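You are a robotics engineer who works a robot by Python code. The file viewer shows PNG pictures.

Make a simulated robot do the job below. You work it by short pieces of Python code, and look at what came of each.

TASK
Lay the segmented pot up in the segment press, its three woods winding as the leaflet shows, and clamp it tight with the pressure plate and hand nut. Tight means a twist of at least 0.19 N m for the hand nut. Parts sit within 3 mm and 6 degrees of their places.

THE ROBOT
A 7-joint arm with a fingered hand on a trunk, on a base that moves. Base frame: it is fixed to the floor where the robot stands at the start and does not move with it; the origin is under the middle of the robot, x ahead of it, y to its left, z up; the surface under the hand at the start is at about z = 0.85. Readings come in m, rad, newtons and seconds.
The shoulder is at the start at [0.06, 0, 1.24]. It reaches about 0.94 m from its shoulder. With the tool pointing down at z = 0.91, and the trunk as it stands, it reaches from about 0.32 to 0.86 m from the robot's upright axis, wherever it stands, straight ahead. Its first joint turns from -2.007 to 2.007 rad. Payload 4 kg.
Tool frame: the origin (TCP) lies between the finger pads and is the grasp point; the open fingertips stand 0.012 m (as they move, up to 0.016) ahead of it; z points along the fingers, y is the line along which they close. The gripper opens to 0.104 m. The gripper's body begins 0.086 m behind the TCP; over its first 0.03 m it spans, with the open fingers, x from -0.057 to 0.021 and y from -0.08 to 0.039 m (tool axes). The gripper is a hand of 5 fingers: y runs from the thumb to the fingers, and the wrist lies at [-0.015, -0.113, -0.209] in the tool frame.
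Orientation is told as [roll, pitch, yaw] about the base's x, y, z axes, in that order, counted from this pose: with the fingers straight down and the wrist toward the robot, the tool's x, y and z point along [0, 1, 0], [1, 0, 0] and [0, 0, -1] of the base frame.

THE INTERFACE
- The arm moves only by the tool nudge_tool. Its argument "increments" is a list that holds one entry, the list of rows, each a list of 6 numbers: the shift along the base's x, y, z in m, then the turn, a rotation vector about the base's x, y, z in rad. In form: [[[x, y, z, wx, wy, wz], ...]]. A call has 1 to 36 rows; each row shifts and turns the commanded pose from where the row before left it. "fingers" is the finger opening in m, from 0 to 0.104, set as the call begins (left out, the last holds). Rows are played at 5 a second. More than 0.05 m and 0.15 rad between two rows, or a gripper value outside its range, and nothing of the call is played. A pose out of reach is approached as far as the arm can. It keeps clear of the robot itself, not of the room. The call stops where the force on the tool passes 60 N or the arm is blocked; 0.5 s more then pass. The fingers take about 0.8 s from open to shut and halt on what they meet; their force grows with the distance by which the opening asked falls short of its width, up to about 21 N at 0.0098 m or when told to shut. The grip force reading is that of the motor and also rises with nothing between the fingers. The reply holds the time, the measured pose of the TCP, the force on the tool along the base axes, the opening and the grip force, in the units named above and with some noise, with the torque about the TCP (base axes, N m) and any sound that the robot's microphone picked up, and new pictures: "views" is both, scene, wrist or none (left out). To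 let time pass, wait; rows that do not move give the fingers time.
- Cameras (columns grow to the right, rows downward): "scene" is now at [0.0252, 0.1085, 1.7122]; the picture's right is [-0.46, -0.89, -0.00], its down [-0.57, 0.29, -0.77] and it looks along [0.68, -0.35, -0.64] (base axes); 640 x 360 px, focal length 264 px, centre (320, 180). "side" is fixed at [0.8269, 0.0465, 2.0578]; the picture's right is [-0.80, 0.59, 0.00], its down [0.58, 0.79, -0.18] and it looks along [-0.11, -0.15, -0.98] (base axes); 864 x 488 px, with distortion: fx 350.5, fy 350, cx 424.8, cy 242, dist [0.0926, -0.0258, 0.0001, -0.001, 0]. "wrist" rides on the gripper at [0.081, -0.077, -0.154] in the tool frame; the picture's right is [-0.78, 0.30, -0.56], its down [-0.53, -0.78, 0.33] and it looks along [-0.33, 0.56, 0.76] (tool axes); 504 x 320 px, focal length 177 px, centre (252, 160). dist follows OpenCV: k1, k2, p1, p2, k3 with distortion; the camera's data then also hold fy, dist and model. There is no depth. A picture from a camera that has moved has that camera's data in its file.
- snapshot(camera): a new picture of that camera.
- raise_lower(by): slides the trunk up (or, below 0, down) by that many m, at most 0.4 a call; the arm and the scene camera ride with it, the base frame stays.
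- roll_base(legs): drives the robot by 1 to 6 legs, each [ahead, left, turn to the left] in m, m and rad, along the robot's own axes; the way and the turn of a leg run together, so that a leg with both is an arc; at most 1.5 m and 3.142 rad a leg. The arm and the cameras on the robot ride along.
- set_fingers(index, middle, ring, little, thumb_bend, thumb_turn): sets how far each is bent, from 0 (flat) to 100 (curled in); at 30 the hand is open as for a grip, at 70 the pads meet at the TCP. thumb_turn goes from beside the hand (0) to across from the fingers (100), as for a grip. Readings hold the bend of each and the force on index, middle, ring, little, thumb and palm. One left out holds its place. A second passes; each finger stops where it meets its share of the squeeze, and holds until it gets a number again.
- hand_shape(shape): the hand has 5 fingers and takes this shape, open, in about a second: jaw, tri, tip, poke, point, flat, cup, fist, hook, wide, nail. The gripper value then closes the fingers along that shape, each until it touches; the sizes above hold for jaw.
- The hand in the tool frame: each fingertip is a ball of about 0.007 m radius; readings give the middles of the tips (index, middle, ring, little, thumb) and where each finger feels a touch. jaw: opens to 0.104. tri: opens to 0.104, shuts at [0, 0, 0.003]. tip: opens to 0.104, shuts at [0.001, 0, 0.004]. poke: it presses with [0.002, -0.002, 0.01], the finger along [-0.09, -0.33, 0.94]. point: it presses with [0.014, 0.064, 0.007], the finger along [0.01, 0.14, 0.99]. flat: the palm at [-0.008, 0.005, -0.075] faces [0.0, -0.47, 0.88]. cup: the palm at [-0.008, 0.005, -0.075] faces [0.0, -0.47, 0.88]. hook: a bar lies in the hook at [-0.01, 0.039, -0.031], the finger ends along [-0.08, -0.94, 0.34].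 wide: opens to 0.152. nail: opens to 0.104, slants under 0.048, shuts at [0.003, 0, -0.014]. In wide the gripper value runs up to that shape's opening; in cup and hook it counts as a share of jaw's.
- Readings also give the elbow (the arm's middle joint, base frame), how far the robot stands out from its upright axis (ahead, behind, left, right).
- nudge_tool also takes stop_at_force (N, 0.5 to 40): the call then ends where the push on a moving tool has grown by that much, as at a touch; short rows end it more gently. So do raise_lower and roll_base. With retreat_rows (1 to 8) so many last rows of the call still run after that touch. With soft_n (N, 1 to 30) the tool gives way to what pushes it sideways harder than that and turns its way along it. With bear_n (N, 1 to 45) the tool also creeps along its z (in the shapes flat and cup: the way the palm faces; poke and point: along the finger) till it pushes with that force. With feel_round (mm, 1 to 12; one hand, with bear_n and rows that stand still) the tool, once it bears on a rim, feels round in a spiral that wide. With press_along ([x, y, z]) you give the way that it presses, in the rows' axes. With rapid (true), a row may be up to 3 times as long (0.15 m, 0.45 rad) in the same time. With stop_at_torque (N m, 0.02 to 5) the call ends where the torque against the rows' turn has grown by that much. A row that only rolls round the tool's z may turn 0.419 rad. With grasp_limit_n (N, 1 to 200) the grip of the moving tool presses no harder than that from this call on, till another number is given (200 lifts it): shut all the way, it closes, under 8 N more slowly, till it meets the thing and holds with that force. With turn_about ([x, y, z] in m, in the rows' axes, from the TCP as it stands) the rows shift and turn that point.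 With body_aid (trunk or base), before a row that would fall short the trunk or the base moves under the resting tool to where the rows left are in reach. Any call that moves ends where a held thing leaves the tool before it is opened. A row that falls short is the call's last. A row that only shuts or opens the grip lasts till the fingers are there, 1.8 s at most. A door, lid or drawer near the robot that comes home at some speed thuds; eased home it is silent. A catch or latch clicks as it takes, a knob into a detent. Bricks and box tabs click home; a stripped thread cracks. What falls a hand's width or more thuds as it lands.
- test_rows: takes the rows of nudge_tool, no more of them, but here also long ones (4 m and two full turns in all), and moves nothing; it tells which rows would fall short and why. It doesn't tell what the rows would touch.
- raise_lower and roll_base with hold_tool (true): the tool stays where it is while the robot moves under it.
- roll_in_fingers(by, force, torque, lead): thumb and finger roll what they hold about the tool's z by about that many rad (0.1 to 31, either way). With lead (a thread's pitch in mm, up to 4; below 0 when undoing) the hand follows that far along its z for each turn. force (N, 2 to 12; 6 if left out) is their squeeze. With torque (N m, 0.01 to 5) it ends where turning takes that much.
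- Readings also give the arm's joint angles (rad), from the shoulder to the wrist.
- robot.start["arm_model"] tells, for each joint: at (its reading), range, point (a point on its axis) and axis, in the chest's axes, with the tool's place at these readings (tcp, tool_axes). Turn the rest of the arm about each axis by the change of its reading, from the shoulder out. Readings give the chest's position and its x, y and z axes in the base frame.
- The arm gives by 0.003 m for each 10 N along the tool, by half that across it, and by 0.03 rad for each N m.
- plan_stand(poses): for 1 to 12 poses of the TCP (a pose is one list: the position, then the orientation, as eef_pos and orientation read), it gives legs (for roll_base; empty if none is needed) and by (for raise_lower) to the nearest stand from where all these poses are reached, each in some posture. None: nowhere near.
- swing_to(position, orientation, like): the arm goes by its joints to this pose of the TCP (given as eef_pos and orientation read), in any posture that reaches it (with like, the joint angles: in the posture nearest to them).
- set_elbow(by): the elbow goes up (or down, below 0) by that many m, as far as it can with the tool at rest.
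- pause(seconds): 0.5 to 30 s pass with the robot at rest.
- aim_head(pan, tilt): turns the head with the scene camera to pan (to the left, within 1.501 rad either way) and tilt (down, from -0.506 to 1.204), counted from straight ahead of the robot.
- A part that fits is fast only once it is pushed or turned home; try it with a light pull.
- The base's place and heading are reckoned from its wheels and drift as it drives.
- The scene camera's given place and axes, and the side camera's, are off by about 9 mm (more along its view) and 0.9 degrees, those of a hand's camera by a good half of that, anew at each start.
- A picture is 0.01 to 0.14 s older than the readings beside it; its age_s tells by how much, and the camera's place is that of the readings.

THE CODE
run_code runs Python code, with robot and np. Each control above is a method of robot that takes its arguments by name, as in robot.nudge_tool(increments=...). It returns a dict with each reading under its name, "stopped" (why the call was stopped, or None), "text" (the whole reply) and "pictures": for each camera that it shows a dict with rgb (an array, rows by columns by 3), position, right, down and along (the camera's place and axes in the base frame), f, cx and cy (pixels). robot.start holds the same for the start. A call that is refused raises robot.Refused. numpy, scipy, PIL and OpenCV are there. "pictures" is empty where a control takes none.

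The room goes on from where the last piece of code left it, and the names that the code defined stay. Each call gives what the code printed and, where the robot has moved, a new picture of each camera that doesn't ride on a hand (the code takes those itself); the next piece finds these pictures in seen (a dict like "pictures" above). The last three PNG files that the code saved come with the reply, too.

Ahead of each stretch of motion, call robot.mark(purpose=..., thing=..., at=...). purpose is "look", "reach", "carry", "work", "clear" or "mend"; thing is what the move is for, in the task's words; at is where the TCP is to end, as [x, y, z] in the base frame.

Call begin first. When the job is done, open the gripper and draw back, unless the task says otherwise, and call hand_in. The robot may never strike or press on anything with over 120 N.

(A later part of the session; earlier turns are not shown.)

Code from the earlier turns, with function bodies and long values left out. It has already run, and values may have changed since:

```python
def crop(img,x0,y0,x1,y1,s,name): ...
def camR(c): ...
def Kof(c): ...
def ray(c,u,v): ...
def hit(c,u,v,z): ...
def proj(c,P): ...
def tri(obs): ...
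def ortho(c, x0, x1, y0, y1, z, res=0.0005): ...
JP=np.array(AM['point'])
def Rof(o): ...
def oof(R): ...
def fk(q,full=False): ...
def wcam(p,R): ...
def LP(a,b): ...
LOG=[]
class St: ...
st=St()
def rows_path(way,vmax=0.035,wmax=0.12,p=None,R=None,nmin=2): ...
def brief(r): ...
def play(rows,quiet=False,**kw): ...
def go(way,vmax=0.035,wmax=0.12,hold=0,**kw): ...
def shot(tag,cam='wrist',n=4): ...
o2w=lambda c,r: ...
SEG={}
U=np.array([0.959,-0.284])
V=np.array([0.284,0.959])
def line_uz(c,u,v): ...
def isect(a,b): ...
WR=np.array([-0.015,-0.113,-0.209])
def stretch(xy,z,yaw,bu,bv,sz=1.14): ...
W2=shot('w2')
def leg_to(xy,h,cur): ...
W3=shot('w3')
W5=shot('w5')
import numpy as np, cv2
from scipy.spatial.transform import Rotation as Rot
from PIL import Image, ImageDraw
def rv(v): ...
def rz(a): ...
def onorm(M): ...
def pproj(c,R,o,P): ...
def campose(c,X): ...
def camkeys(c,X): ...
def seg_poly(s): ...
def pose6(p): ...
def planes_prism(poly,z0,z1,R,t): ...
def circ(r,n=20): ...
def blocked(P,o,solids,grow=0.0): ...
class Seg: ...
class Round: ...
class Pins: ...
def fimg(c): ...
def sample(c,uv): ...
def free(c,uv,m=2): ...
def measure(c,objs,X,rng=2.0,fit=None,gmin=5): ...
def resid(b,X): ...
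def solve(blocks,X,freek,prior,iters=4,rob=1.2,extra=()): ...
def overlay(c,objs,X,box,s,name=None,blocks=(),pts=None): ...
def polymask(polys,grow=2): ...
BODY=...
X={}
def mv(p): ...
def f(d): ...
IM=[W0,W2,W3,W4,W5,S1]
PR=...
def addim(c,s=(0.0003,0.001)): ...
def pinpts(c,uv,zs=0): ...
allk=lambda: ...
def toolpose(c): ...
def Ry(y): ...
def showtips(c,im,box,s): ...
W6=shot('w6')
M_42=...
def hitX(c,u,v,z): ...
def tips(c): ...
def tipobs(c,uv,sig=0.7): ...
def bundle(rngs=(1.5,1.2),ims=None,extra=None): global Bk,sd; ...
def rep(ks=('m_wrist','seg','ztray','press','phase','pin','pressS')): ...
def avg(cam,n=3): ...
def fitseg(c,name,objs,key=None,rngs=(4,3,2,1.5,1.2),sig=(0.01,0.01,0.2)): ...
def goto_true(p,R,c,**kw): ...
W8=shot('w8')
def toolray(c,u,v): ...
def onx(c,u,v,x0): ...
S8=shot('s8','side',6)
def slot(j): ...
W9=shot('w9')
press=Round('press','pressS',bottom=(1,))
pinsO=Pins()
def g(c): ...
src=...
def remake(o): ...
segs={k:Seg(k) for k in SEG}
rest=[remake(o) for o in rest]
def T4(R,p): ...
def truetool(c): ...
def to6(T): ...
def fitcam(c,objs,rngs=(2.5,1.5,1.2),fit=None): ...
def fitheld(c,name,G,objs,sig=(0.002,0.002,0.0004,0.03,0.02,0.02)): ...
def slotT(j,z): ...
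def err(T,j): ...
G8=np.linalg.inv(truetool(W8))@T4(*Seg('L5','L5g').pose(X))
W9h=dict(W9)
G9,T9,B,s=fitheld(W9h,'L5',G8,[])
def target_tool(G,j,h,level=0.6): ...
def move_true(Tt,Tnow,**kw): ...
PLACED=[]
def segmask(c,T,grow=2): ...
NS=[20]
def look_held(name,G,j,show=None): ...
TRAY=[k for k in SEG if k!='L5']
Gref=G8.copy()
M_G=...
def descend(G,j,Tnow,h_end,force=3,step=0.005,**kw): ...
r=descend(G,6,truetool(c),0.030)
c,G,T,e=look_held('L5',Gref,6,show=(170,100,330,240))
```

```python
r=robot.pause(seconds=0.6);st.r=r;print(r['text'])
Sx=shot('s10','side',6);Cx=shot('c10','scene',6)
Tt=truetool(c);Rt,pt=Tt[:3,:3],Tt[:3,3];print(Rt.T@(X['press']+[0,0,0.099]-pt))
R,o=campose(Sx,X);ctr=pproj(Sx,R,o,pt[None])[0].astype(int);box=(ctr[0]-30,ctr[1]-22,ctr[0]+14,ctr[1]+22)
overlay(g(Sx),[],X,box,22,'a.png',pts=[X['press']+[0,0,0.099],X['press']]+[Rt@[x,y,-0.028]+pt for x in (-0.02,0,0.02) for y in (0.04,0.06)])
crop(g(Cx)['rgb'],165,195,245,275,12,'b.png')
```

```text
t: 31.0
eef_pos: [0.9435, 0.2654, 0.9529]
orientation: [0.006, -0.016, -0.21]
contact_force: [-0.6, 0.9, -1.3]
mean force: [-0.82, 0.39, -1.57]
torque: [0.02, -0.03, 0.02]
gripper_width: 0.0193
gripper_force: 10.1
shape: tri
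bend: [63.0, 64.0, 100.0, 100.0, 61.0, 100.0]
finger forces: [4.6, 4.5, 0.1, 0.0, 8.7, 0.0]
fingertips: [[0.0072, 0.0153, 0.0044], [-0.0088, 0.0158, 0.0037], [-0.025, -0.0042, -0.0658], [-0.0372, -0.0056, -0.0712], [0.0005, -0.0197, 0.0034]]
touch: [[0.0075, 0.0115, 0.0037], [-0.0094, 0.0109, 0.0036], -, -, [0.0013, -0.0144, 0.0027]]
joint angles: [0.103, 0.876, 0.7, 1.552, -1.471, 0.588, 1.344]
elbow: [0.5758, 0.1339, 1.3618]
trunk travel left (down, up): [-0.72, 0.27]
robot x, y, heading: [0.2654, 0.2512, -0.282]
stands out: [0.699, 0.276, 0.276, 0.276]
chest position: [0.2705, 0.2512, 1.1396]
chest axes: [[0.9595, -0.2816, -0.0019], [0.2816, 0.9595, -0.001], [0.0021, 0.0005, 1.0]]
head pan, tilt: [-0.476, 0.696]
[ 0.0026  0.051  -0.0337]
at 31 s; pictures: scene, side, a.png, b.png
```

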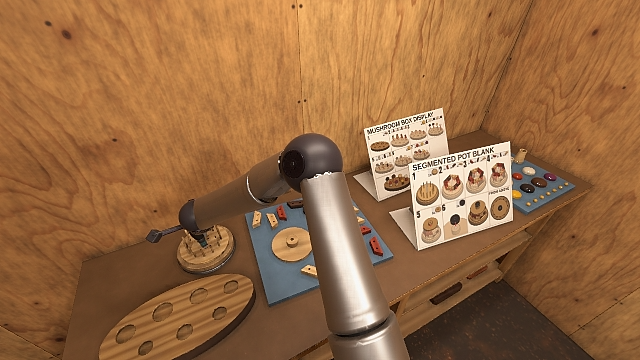

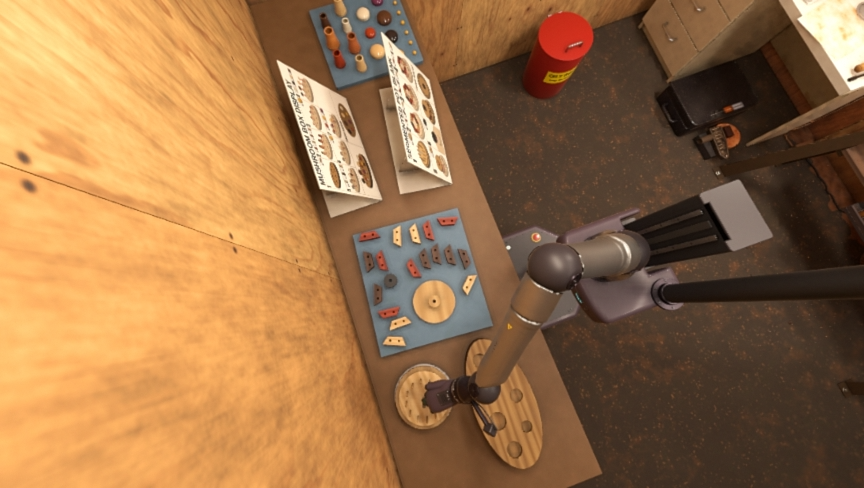

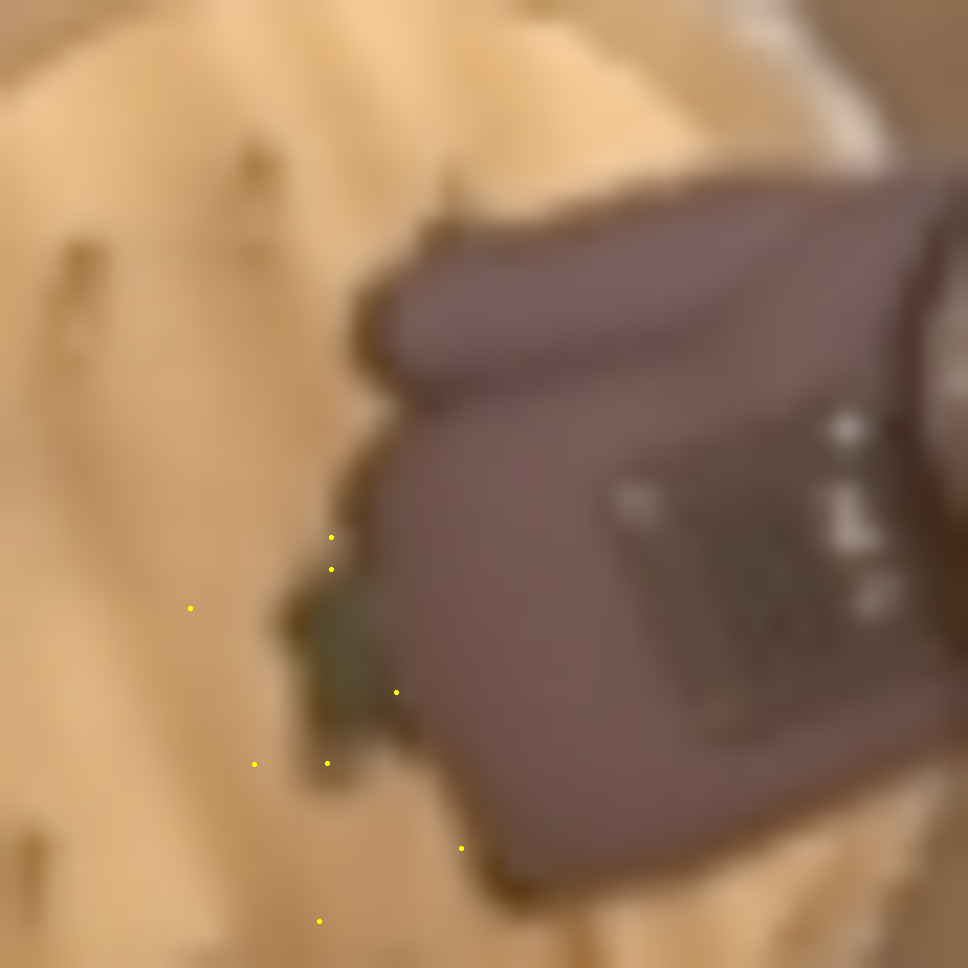

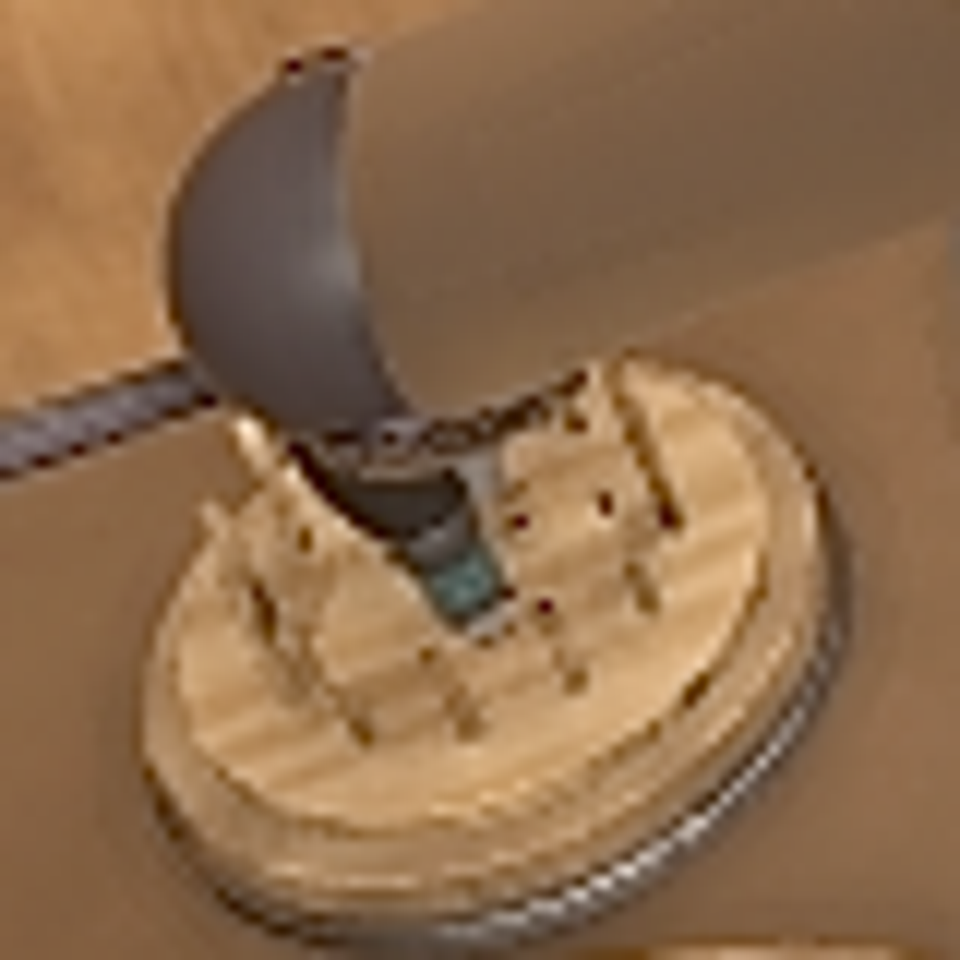

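```python
Rt=truetool(c)[:3,:3];ax=Rt[:,0]   # tool x
w=-np.radians(2.2)*ax;print('knuckle moves',Rt.T@np.cross(w,Rt@[0,0.045,-0.04]))
piv=Rt@np.array([0,0,0.010]);d=-np.cross(w,piv)
rows=[[*(d/2+[0,0,-0.002]),*(w/2+[0,0,0.006])]]*2+[[0,0,-0.0045,0,0,0]]*5
r=play([[float(x) for x in a] for a in rows]+[[0.]*6]*2,stop_at_force=6);print(r.get('mean force'),r.get('touch'))
c,G,T,e=look_held('L5',Gref,6,show=(170,80,330,240))
```

```text
knuckle moves [ 0.     -0.0015 -0.0017]
t 33.0 pos [0.9424, 0.2661, 0.9272] ori [0.006, -0.053, -0.192] F [2.7, 1.9, 1.9] T [0.05, 0.03, -0.01] w 0.0193 gf 10.1 ff [5.6, 5.1, 0.1, 0.1, 8.4, 0.0] stop None
[2.52, 1.34, 1.12] [[0.0082, 0.0112, 0.0042], [-0.0095, 0.0108, 0.0034], None, None, [0.001, -0.0142, 0.0026]]
  holes off (along,out) mm [[0.18, 0.03], [0.18, -0.12]] bottom over base 26.3 yaw 0.31 tilt [-1.98 -0.58]
  cam corr [ 0.4  1.  -1.3 -2.  -1.1  0.3] in hand [ 1.2 -1.9 13.8] holes seen 1
at 33 s; pictures: scene, side, a.png
```

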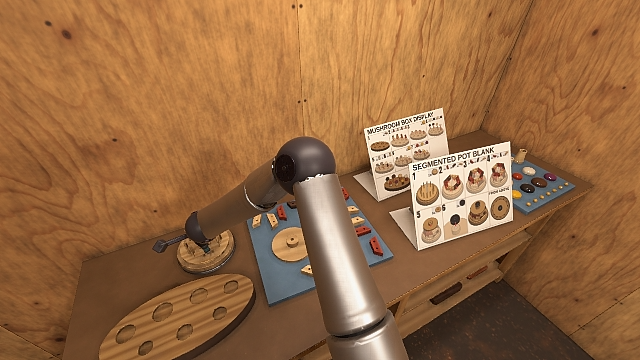

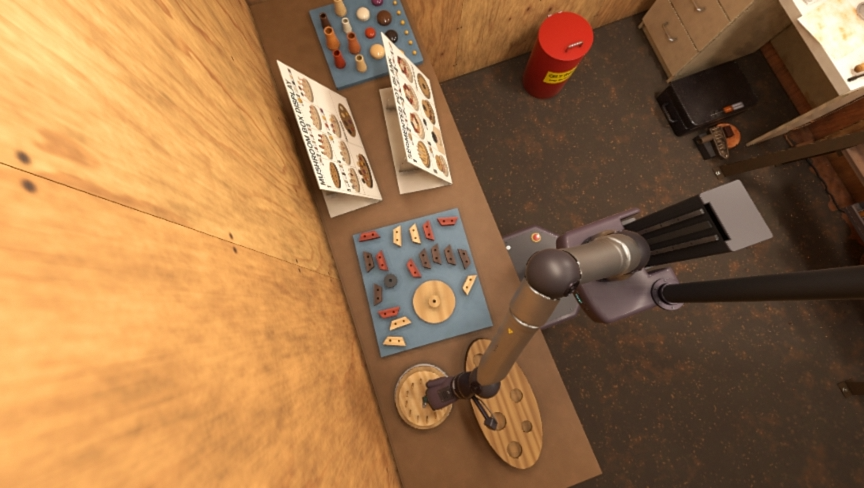

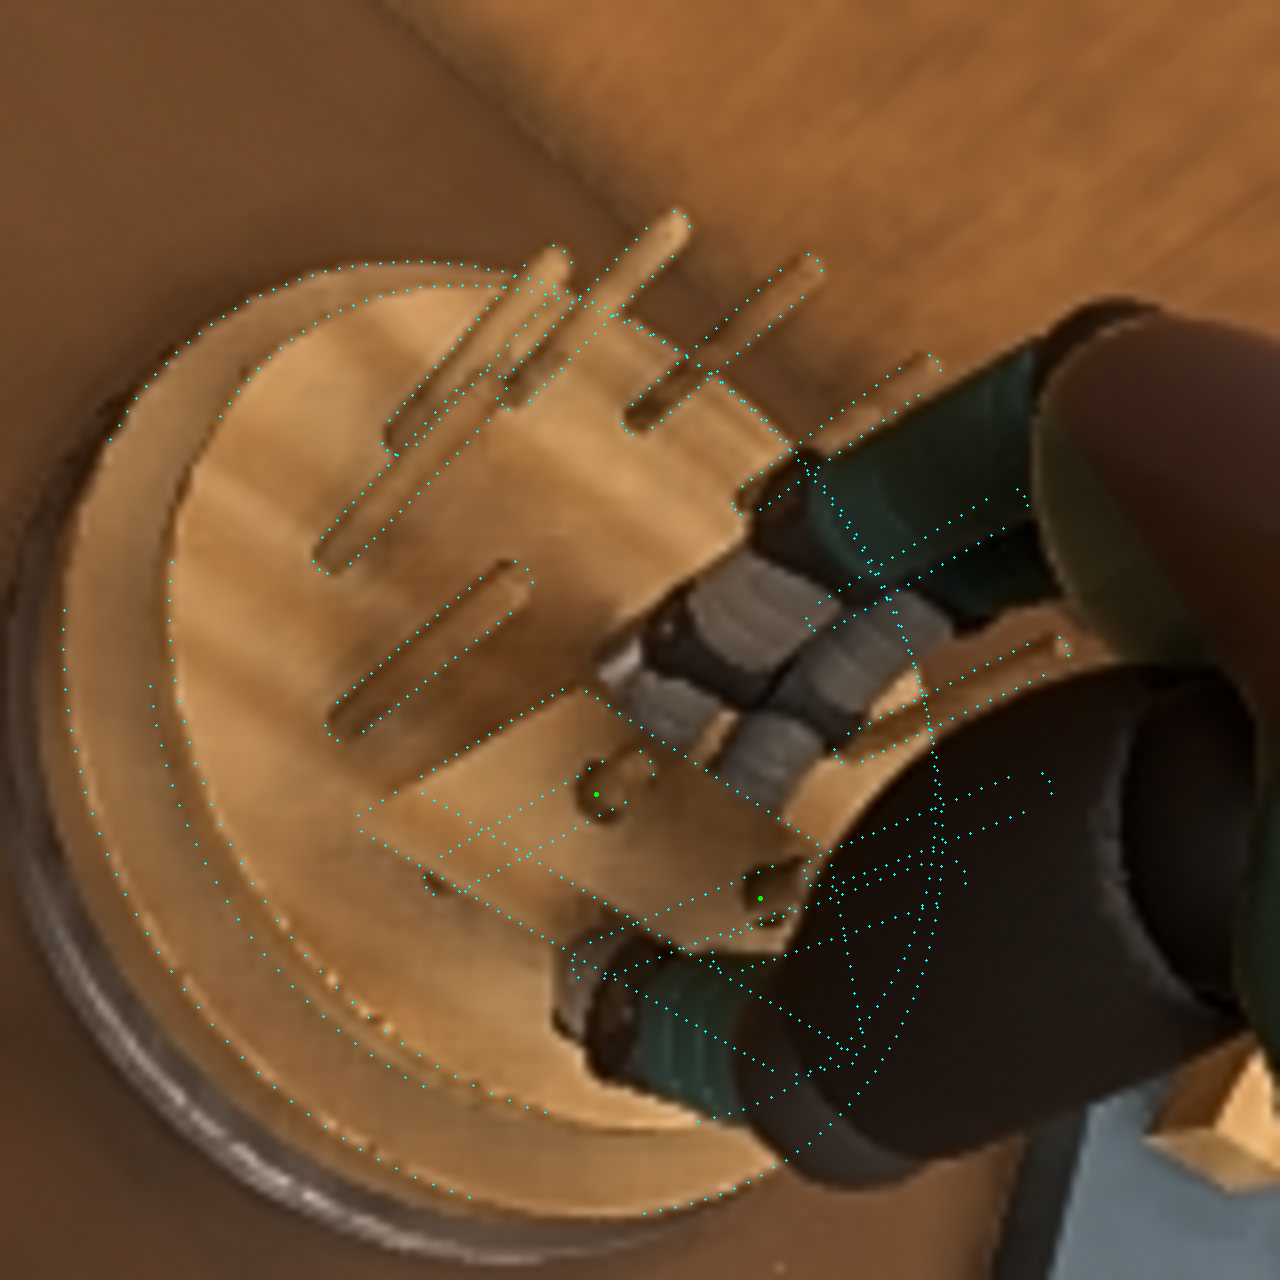

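```python
rows=[[0.0003,0.0002,-0.004,0,0.004,0]]*2+[[0,0,-0.004,0,0,0]]*4
r=play(rows,stop_at_force=3);print(r.get('touch'),r['fingertips'])
c,G,T,e=look_held('L5',Gref,6,show=(170,80,330,240))
```

```text
t 34.9 pos [0.9425, 0.2661, 0.9078] ori [0.002, -0.041, -0.198] F [0.5, 2.9, -1.5] T [-0.08, -0.01, -0.05] w 0.0197 gf 9.8 ff [5.0, 8.5, 5.1, 0.0, 9.3, 0.0] stop stopped in row 6: the force on the tool changed by as much as was asked; the commanded pose now lies on the row's line, as far along as the tool got
[[0.0079, 0.0108, 0.0039], [-0.0094, 0.0111, 0.0039], [-0.0342, 0.0093, -0.0385], None, [-0.0002, -0.0139, 0.0034]] [[0.0072, 0.0153, 0.0044], [-0.0088, 0.0158, 0.0037], [-0.025, -0.0042, -0.0658], [-0.0372, -0.0056, -0.0712], [-0.0002, -0.0193, 0.0035]]
  holes off (along,out) mm [[0.22, 0.39], [0.22, 0.19]] bottom over base 7.0 yaw 0.40 tilt [-1.77  0.01]
  cam corr [ 0.7 -0.  -0.2  0.4 -0.4 -0.5] in hand [ 0.7 -2.  13.8] holes seen 1
at 35 s; pictures: scene, side, a.png
```

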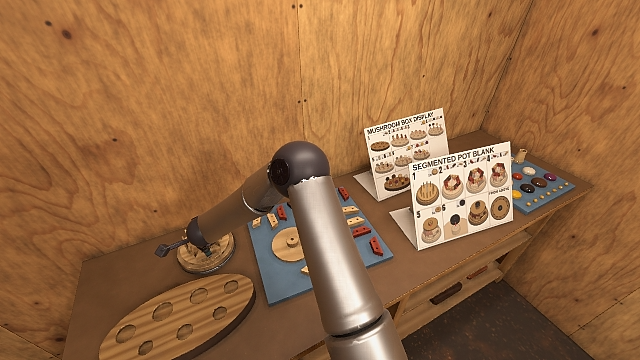

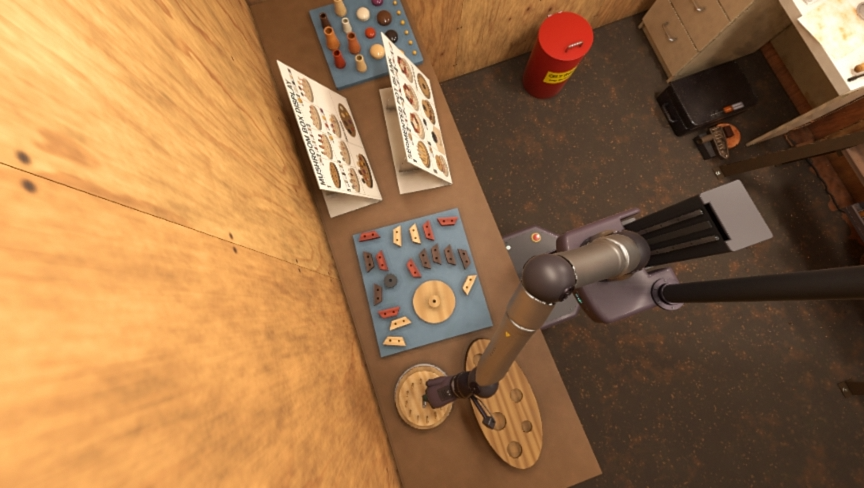

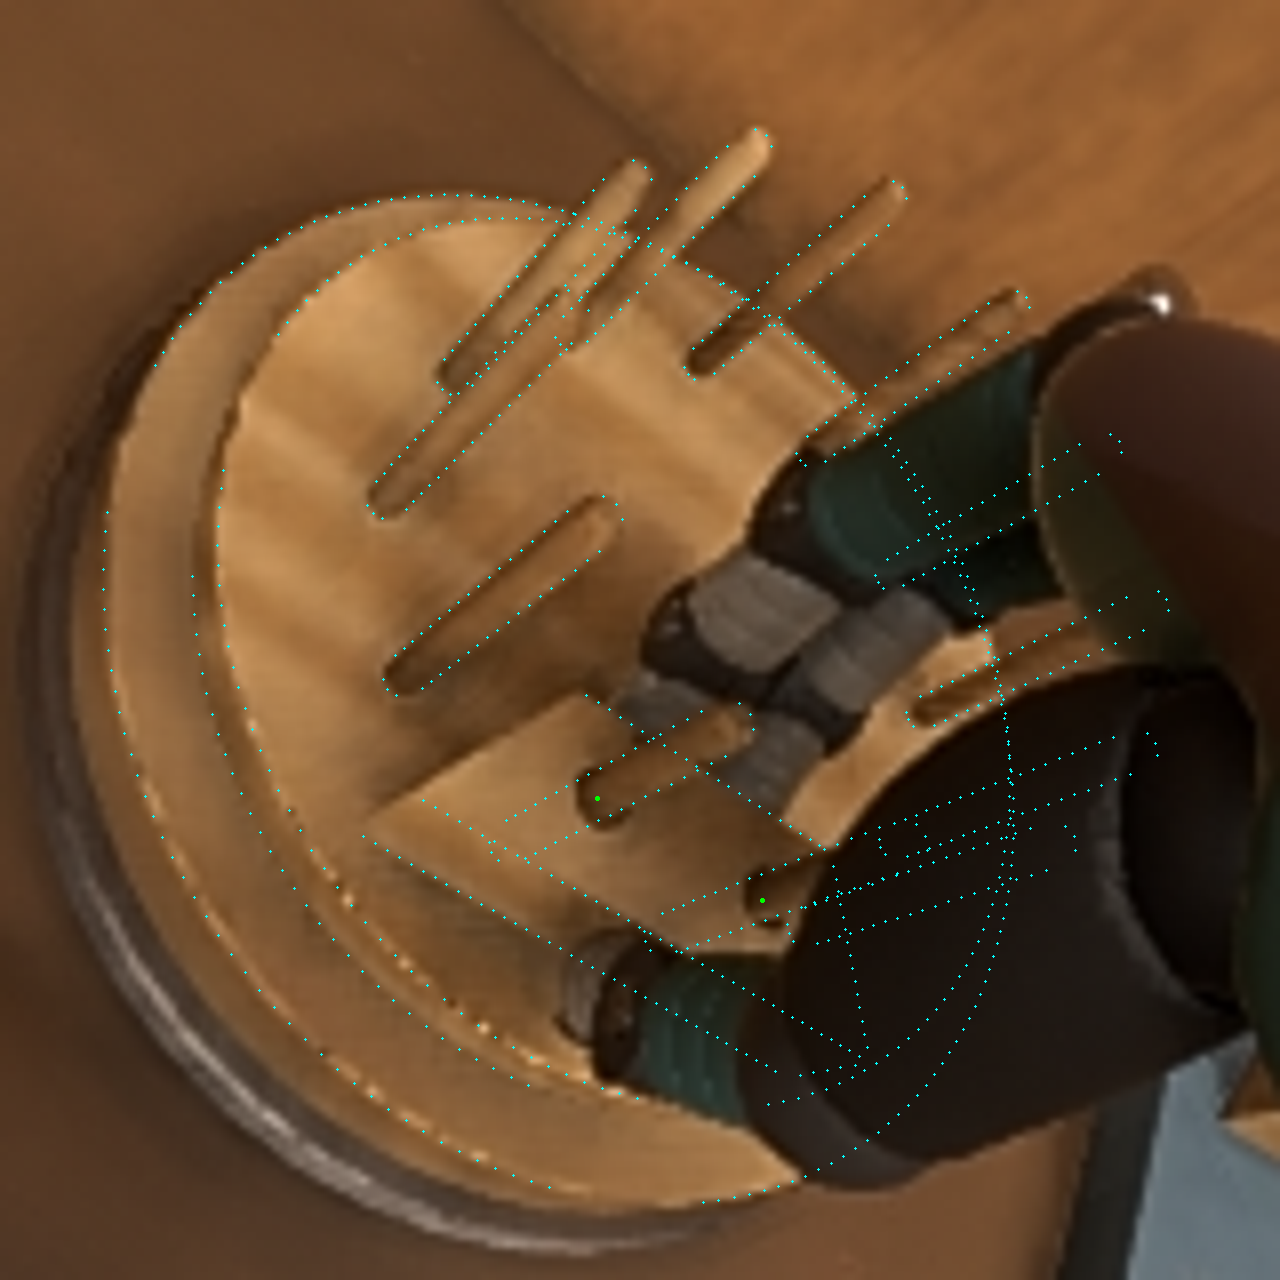

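```python
Rt=truetool(c)[:3,:3]
robot.mark(purpose='clear',thing='light segment',at=[0.94,0.266,0.985])
d=Rt@np.array([0.001,-0.004,0]);rows=[[d[0],d[1],0.002,0,0,0],[0,0,0.003,0,0,0],[0,0,0.012,0,0.01,0],[0,0,0.022,0,0.015,0],[0,0,0.022,0,0.015,0],[0,0,0.012,0,0,0]]
r=play([[float(x) for x in a] for a in rows],fingers=0.034);print(r['text'])
M_34=M_42|M_G
def look_free(show=None):
    NS[0]+=1;c=shot('f%d'%NS[0]);addim(c,(0.0006,0.0018));c['mask']=M_34
    c['objs']=[press,pinsO]+list(PLACED)+[o for o in rest if o.name in TRAY or o.name in('plate','nut')]
    fitcam(c,c['objs'])
    if show: overlay(c,c['objs'],X,show,6,'a.png')
    return c
def add_placed(name,j,ring):
    X['P'+name]=to6(slotT(j,X['press'][2]+0.018*ring));PLACED.append(Seg(name,'P'+name))
add_placed('L5',6,0)
cf=look_free(show=(140,80,340,260))
```

```text
t 36.7 pos [0.9397, 0.2674, 0.9823] ori [-0.006, -0.005, -0.191] F [0.1, -0.5, 0.0] T [-0.02, -0.01, -0.02] w 0.0352 gf 0.0 ff [0.1, 0.0, 0.1, 0.0, 0.0, 0.1] stop None
t: 36.7
eef_pos: [0.9397, 0.2674, 0.9823]
orientation: [-0.006, -0.005, -0.191]
contact_force: [0.1, -0.5, 0.0]
torque: [-0.02, -0.01, -0.02]
gripper_width: 0.0352
gripper_force: 0.0
shape: tri
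bend: [57.0, 57.0, 95.0, 96.0, 57.0, 100.0]
finger forces: [0.1, 0.0, 0.1, 0.0, 0.0, 0.1]
fingertips: [[0.0089, 0.0237, 0.0039], [-0.0086, 0.0242, 0.0045], [-0.0251, -0.0065, -0.0554], [-0.0365, -0.0081, -0.063], [-0.0001, -0.0249, 0.0026]]
joint angles: [0.112, 0.819, 0.719, 1.552, -1.353, 0.611, 1.227]
elbow: [0.5593, 0.1363, 1.3798]
joints allow a turn about the tool's z of: [2.094, -2.443]
trunk travel left (down, up): [-0.72, 0.27]
robot x, y, heading: [0.2653, 0.2512, -0.282]
stands out: [0.701, 0.276, 0.276, 0.276]
chest position: [0.2704, 0.2511, 1.1396]
chest axes: [[0.9595, -0.2815, -0.0018], [0.2815, 0.9595, -0.0009], [0.002, 0.0004, 1.0]]
head pan, tilt: [-0.476, 0.696]
at 37 s; pictures: scene, side, a.png
```

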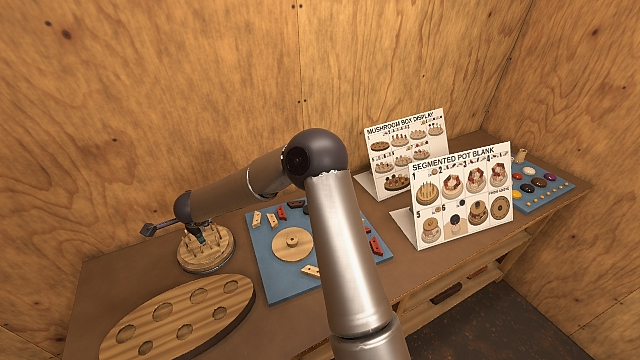

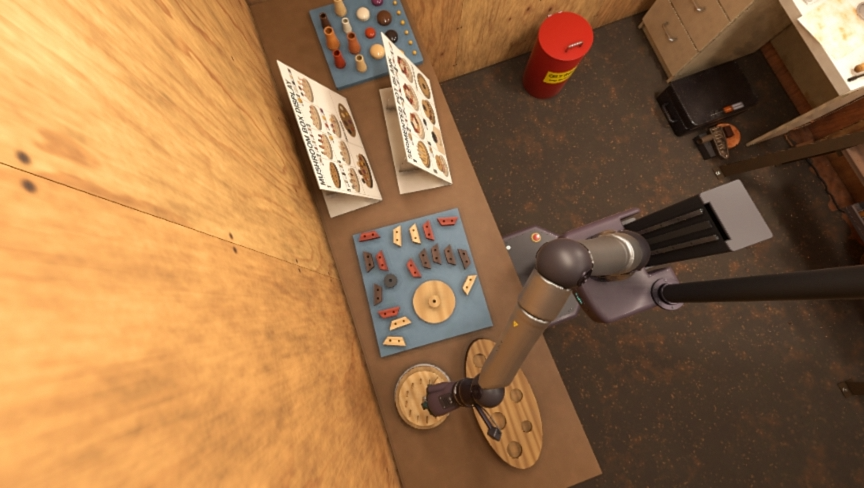

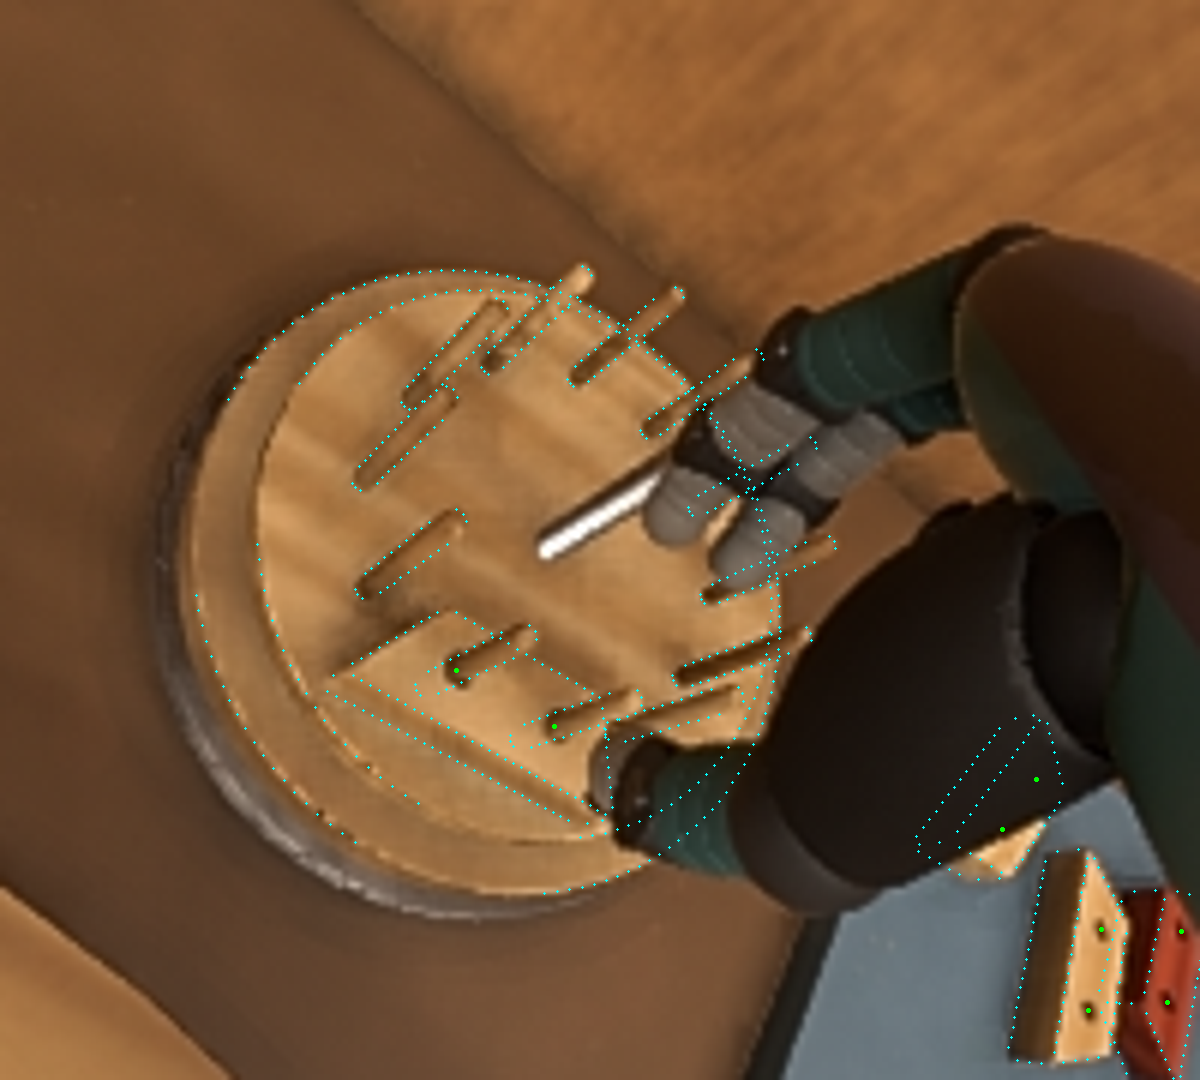

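```python
class PSeg(Seg):
    def holes(s,X): return np.zeros((0,3))
PLACED[:]=[PSeg(o.name,o.key) for o in PLACED]
def add_placed(name,j,ring):
    X['P'+name]=to6(slotT(j,X['press'][2]+0.018*ring));PLACED.append(PSeg(name,'P'+name))
wrap=lambda a:(a+np.pi)%(2*np.pi)-np.pi
def shoulder(): return np.array(st.r['chest position'])+np.array(st.r['chest axes']).T@JP[1]
def stretch2(p,R): return np.linalg.norm(p+R@WR-shoulder())
def longrows(way):
    rows=[];p,R=st.p,st.R;y0=oof(R)[2]
    for q,y in way:
        n=max(1,int(np.ceil(abs(y-y0)/2.0)))
        rows+=[[*((q-p)/n),0,0,(y-y0)/n]]*n;p=q;y0=y
    return [[float(x) for x in r] for r in rows]
for nm,ty,yadd in [('R3','B',0),('R1','A',0),('R6','A',0),('R5','A',0),('R5','A',-1),('R4','A',0),('R4','A',1),('L1','A',0),('L2','A',0),('L6','A',0),('D2','A',0)]:
    s=X[nm];y=wrap(s[2]+(np.pi if ty=='B' else 0))
    if nm in('R5','R4'): y=s[2]%(2*np.pi)+(-2*np.pi if (yadd==-1 or (nm=='R4' and yadd==0)) else 0)
    t=robot.test_rows(increments=[longrows([(np.r_[s[:2],0.95],y),(np.r_[s[:2],0.883],y)])])['text'].split('\nfingertips')[0]
    print(nm,ty,'yaw %.0f stretch %.3f'%(np.degrees(y),stretch2(np.r_[s[:2],0.883],Ry(y))),t)
for j in range(12):
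    xy,th=slot(j);y=wrap(th) if j in(10,11,0,1,2,3) else wrap(th-np.pi)
    t=robot.test_rows(increments=[longrows([(np.r_[xy,1.01],y),(np.r_[xy,0.915],y)])])['text'].split('\nfingertips')[0]
    print(j,'yaw %.0f stretch %.3f'%(np.degrees(y),stretch2(np.r_[xy,1.01],Ry(y))),t)
```

```text
R3 B yaw -116 stretch 0.675 every row is in reach
R1 A yaw -115 stretch 0.653 every row is in reach
R6 A yaw -123 stretch 0.421 every row is in reach
R5 A yaw 158 stretch 0.618 would fall short: row 2, 3 (row 2: joint 6, 7 at its end (1 is at the shoulder); short by 0.012 m and 0.07 rad; another posture of the arm reaches the last pose; with body_aid the robot looks for a place from which the rows are in reach)
R5 A yaw -202 stretch 0.618 every row is in reach
R4 A yaw -187 stretch 0.654 every row is in reach
R4 A yaw 173 stretch 0.654 would fall short: row 2, 3 (row 2: joint 6, 7 at its end (1 is at the shoulder); short by 0.034 m and 0.262 rad; another posture of the arm reaches the last pose; with body_aid the robot looks for a place from which the rows are in reach)
L1 A yaw 50 stretch 0.638 every row is in reach
L2 A yaw 72 stretch 0.657 every row is in reach
L6 A yaw 117 stretch 0.482 every row is in reach
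D2 A yaw -23 stretch 0.604 every row is in reach
0 yaw -11 stretch 0.606 every row is in reach
1 yaw 19 stretch 0.616 every row is in reach
2 yaw 49 stretch 0.640 every row is in reach
3 yaw 79 stretch 0.672 every row is in reach
4 yaw -71 stretch 0.626 every row is in reach
5 yaw -41 stretch 0.548 every row is in reach
6 yaw -11 stretch 0.506 every row is in reach
7 yaw 19 stretch 0.520 every row is in reach
8 yaw 49 stretch 0.583 every row is in reach
9 yaw 79 stretch 0.667 every row is in reach
10 yaw -71 stretch 0.639 every row is in reach
11 yaw -41 stretch 0.615 every row is in reach
at 37 s; pictures: scene, side
```

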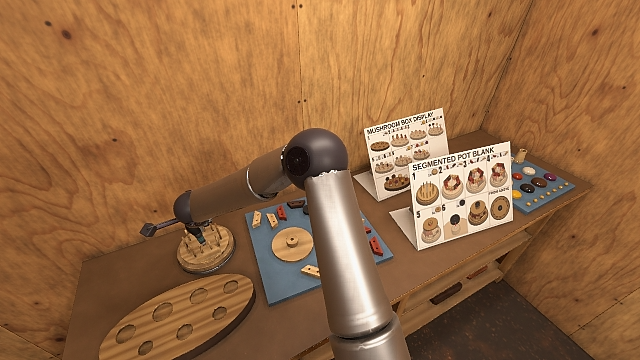

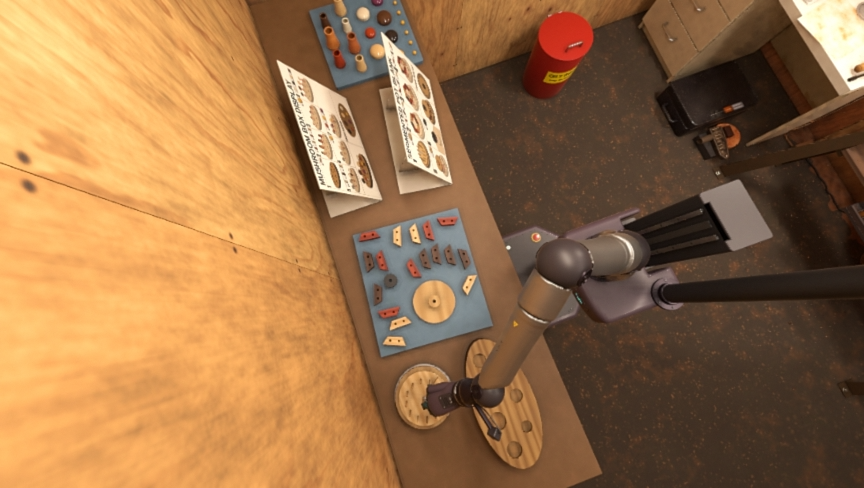

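```python
def triX(obs):
    A=np.zeros((3,3));b=np.zeros(3)
    for c,u,v in obs:
        R,o=campose(c,X);p=cv2.undistortPoints(np.array([[[u,v]]],float),Kof(c),np.array(c.get('dist',np.zeros(5)),float))[0,0];r=R.T@np.r_[p,1];r/=np.linalg.norm(r);M=np.eye(3)-np.outer(r,r);A+=M;b+=M@o
    return np.linalg.solve(A,b)
for a,b,c_ in [((1097,143),(1274,158),(1115,260)),((1110,161),(1287,180),(1129,276))]:
    p=triX([(W2,a[0]/3,a[1]/3),(W5,b[0]/3,b[1]/3),(W6,c_[0]/3,c_[1]/3)]);print('wall screw',p,p[:2]@U,p[:2]@V)
for px in [(600,205),(420,30)]:
    p=hitX(W9,px[0]/7+150,px[1]/7+80,0.85);print('table back',p[:2]@U,p[:2]@V)
def chain(pts,n=4):
    pts=np.array(pts,float);return np.concatenate([np.linspace(a,b,n,endpoint=False) for a,b in zip(pts[:-1],pts[1:])]+[pts[-1:]])
def hand_spheres(op):
    e=(op-0.023)/2
    return {'index':chain([(0.0085,0.0165+e,0.004,0.007),(0.009,0.026+0.9*e,-0.007,0.0075),(0.009,0.035+0.55*e,-0.025,0.008),(0.01,0.03,-0.068,0.011)]),
     'middle':chain([(-0.009,0.0165+e,0.004,0.007),(-0.009,0.027+0.9*e,-0.008,0.0075),(-0.0095,0.043+0.7*e,-0.027,0.009),(-0.011,0.03,-0.068,0.011)]),
     'thumb':chain([(0,-0.019-e,0.003,0.007),(0.002,-0.028-0.8*e,-0.014,0.0085),(0.004,-0.038-0.4*e,-0.045,0.011),(0.006,-0.03,-0.085,0.016)]),
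     'ring':chain([(-0.029,0.02,-0.065,0.009),(-0.029,0.0,-0.04,0.008),(-0.028,-0.018,-0.05,0.008)]),
     'little':chain([(-0.046,0.01,-0.07,0.009),(-0.043,-0.005,-0.047,0.008)])}
def pdist(P,poly,z0,z1):
    d=np.array([-cv2.pointPolygonTest((poly*1000).astype(np.float32),(float(p[0]*1000),float(p[1]*1000)),True)/1000 for p in P]);dz=P[:,2]-z1
    return np.where(dz>0,np.hypot(np.maximum(d,0),dz),np.maximum(d,dz))
def traypolys(skip=()):
    out={}
    for k in TRAY:
        if k in skip: continue
        R,t=segs[k].pose(X);out[k]=(seg_poly(X['seg'])@R[:2,:2].T+t[:2],t[2]+0.018)
    if 'nut' not in skip and 'nut' in LOOSE: out['nut']=(circ(0.022)+X['nut'][:2],X['ztray'][0]+0.021)
    if 'plate' not in skip and 'plate' in LOOSE: out['plate']=(circ(0.07)+X['plate'][:2],X['ztray'][0]+0.011);out['hub']=(circ(0.02)+X['plate'][:2],X['ztray'][0]+0.031)
    return out
LOOSE=['nut','plate']
def grasp_pose(name,ty,z=0.0140,dx=None,dy=0.0,yaw0=None):
    s=X[name];y=wrap(s[2]+(np.pi if ty=='B' else 0))
    if yaw0 is not None: y=yaw0+wrap(y-yaw0)
    if dx is None: dx=0.004 if ty=='B' else -0.004
    R=Ry(y);return np.r_[s[:2],X['ztray'][0]+z]-R@[dx,-0.001+dy,0],R,y
def grasp_clear(name,p,R,op,skip=()):
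    out={}
    for f,Sph in hand_spheres(op).items():
        P=Sph[:,:3]@R.T+p
        for k,(poly,z1) in traypolys((name,)+tuple(skip)).items():
            if np.linalg.norm(poly.mean(0)-p[:2])<0.13:
                d=(pdist(P,poly,0,z1)-Sph[:,3]).min()
                if d<0.006: out[f+'-'+k]=round(d*1000,1)
    return out
PLAN=[('R4','B',4,0),('R6','A',10,0),('D1','A',2,0),('L1','A',0,0),('D3','B',8,0),
      ('L2','A',1,1),('D2','A',3,1),('D4','B',9,1),('L3','B',7,1),('R1','A',11,1),('R3','B',5,1),
      ('R5','A',0,2),('R2','B',6,2),('D5','B',4,2),('D6','A',10,2),('L4','B',8,2),('L6','A',2,2)]
gone=[]
for nm,ty,j,rg in PLAN:
    p,R,y=grasp_pose(nm,ty);cam=p+R@[0.088,-0.088,-0.169];print(nm,ty,grasp_clear(nm,p,R,0.034,gone),'cam u %.3f v %.3f'%(cam[:2]@U,cam[:2]@V));gone.append(nm)
```

```text
wall screw [ 0.8989 -0.0928  1.1655] 0.8884394512683891 0.1662743385275437
wall screw [ 0.899  -0.115   1.1647] 0.8947990534495645 0.14502409551416592
table back 1.021896906405016 0.5779041272981771
table back 1.0262655926295874 0.6494848870985263
R4 B {'thumb-D3': np.float64(-0.4)} cam u 0.675 v 0.207
R6 A {} cam u 0.719 v 0.081
D1 A {} cam u 0.857 v 0.292
L1 A {'thumb-L2': np.float64(4.5)} cam u 0.790 v 0.294
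D3 B {'thumb-D4': np.float64(-5.2)} cam u 0.646 v 0.210
L2 A {'thumb-R1': np.float64(-4.0)} cam u 0.781 v 0.204
D2 A {'thumb-R2': np.float64(-7.3)} cam u 0.828 v 0.162
D4 B {'thumb-D5': np.float64(-3.8)} cam u 0.616 v 0.217
L3 B {} cam u 0.732 v 0.120
R1 A {} cam u 1.000 v 0.320
R3 B {} cam u 0.975 v 0.051
R5 A {'thumb-L4': np.float64(0.2)} cam u 0.761 v -0.067
R2 B {} cam u 0.780 v 0.161
D5 B {'thumb-D6': np.float64(-1.0)} cam u 0.564 v 0.229
D6 A {} cam u 0.512 v 0.258
L4 B {} cam u 0.650 v 0.119
L6 A {} cam u 0.610 v 0.122
at 37 s; pictures: none, as the robot has not moved
```

```python
for a,b,c_ in [((1121,205),(1274,158),(1115,260)),((1134,221),(1287,180),(1129,276))]:
    p=triX([(W3,a[0]/3,a[1]/3),(W5,b[0]/3,b[1]/3),(W6,c_[0]/3,c_[1]/3)]);print('wall screw',p,p[:2]@U,p[:2]@V)
p=triX([(W9,714/3,118/3),(W3,507/3,33/3)]);print('knot',p,p[:2]@U,p[:2]@V)
for px in [(390,10),(700,232),(840,335)]:
    p=hitX(W5,px[0]/3,px[1]/3,0.85);print('table back',p[:2]@U,p[:2]@V)
ims=[]
for cs,cw in ((S8,W8),(Sx,LOG[[c['tag'] for c in LOG].index('h22')])):
    Tt=truetool(cw);Rt,pt=Tt[:3,:3],Tt[:3,3];R,o=campose(cs,X);cc=Rt@[0.088,-0.088,-0.169]+pt;ctr=pproj(cs,R,o,cc[None])[0].astype(int);box=(ctr[0]-18,ctr[1]-18,ctr[0]+18,ctr[1]+18)
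    im=overlay(g(cs),[],X,box,18);d=ImageDraw.Draw(im)
    for x in np.arange(0.06,0.121,0.02):
        for y in np.arange(-0.12,-0.059,0.02):
            u,v=(pproj(cs,R,o,(Rt@[x,y,-0.169]+pt)[None])[0]-box[:2])*18;d.ellipse([u-2,v-2,u+2,v+2],fill=(255,255,0));d.text((u+3,v-4),'%d,%d'%(round(x*100),round(y*100)),fill=(255,255,0))
    ims.append(np.array(im))
Image.fromarray(np.concatenate(ims,1)).save('a.png')
```

```text
wall screw [0.4079 0.5146 1.2599] 0.24505276797529807 0.6093219576141089
wall screw [0.42   0.5152 1.2583] 0.25644187533449103 0.6133428699393754
knot [1.1713 0.3279 0.9593] 1.0301173423657748 0.6470666576971105
table back 1.033982376591882 0.7133678877588895
table back 1.0577295615600013 0.39556371779872834
table back 1.0689702171965167 0.18421796685628497
at 37 s; pictures: a.png
```

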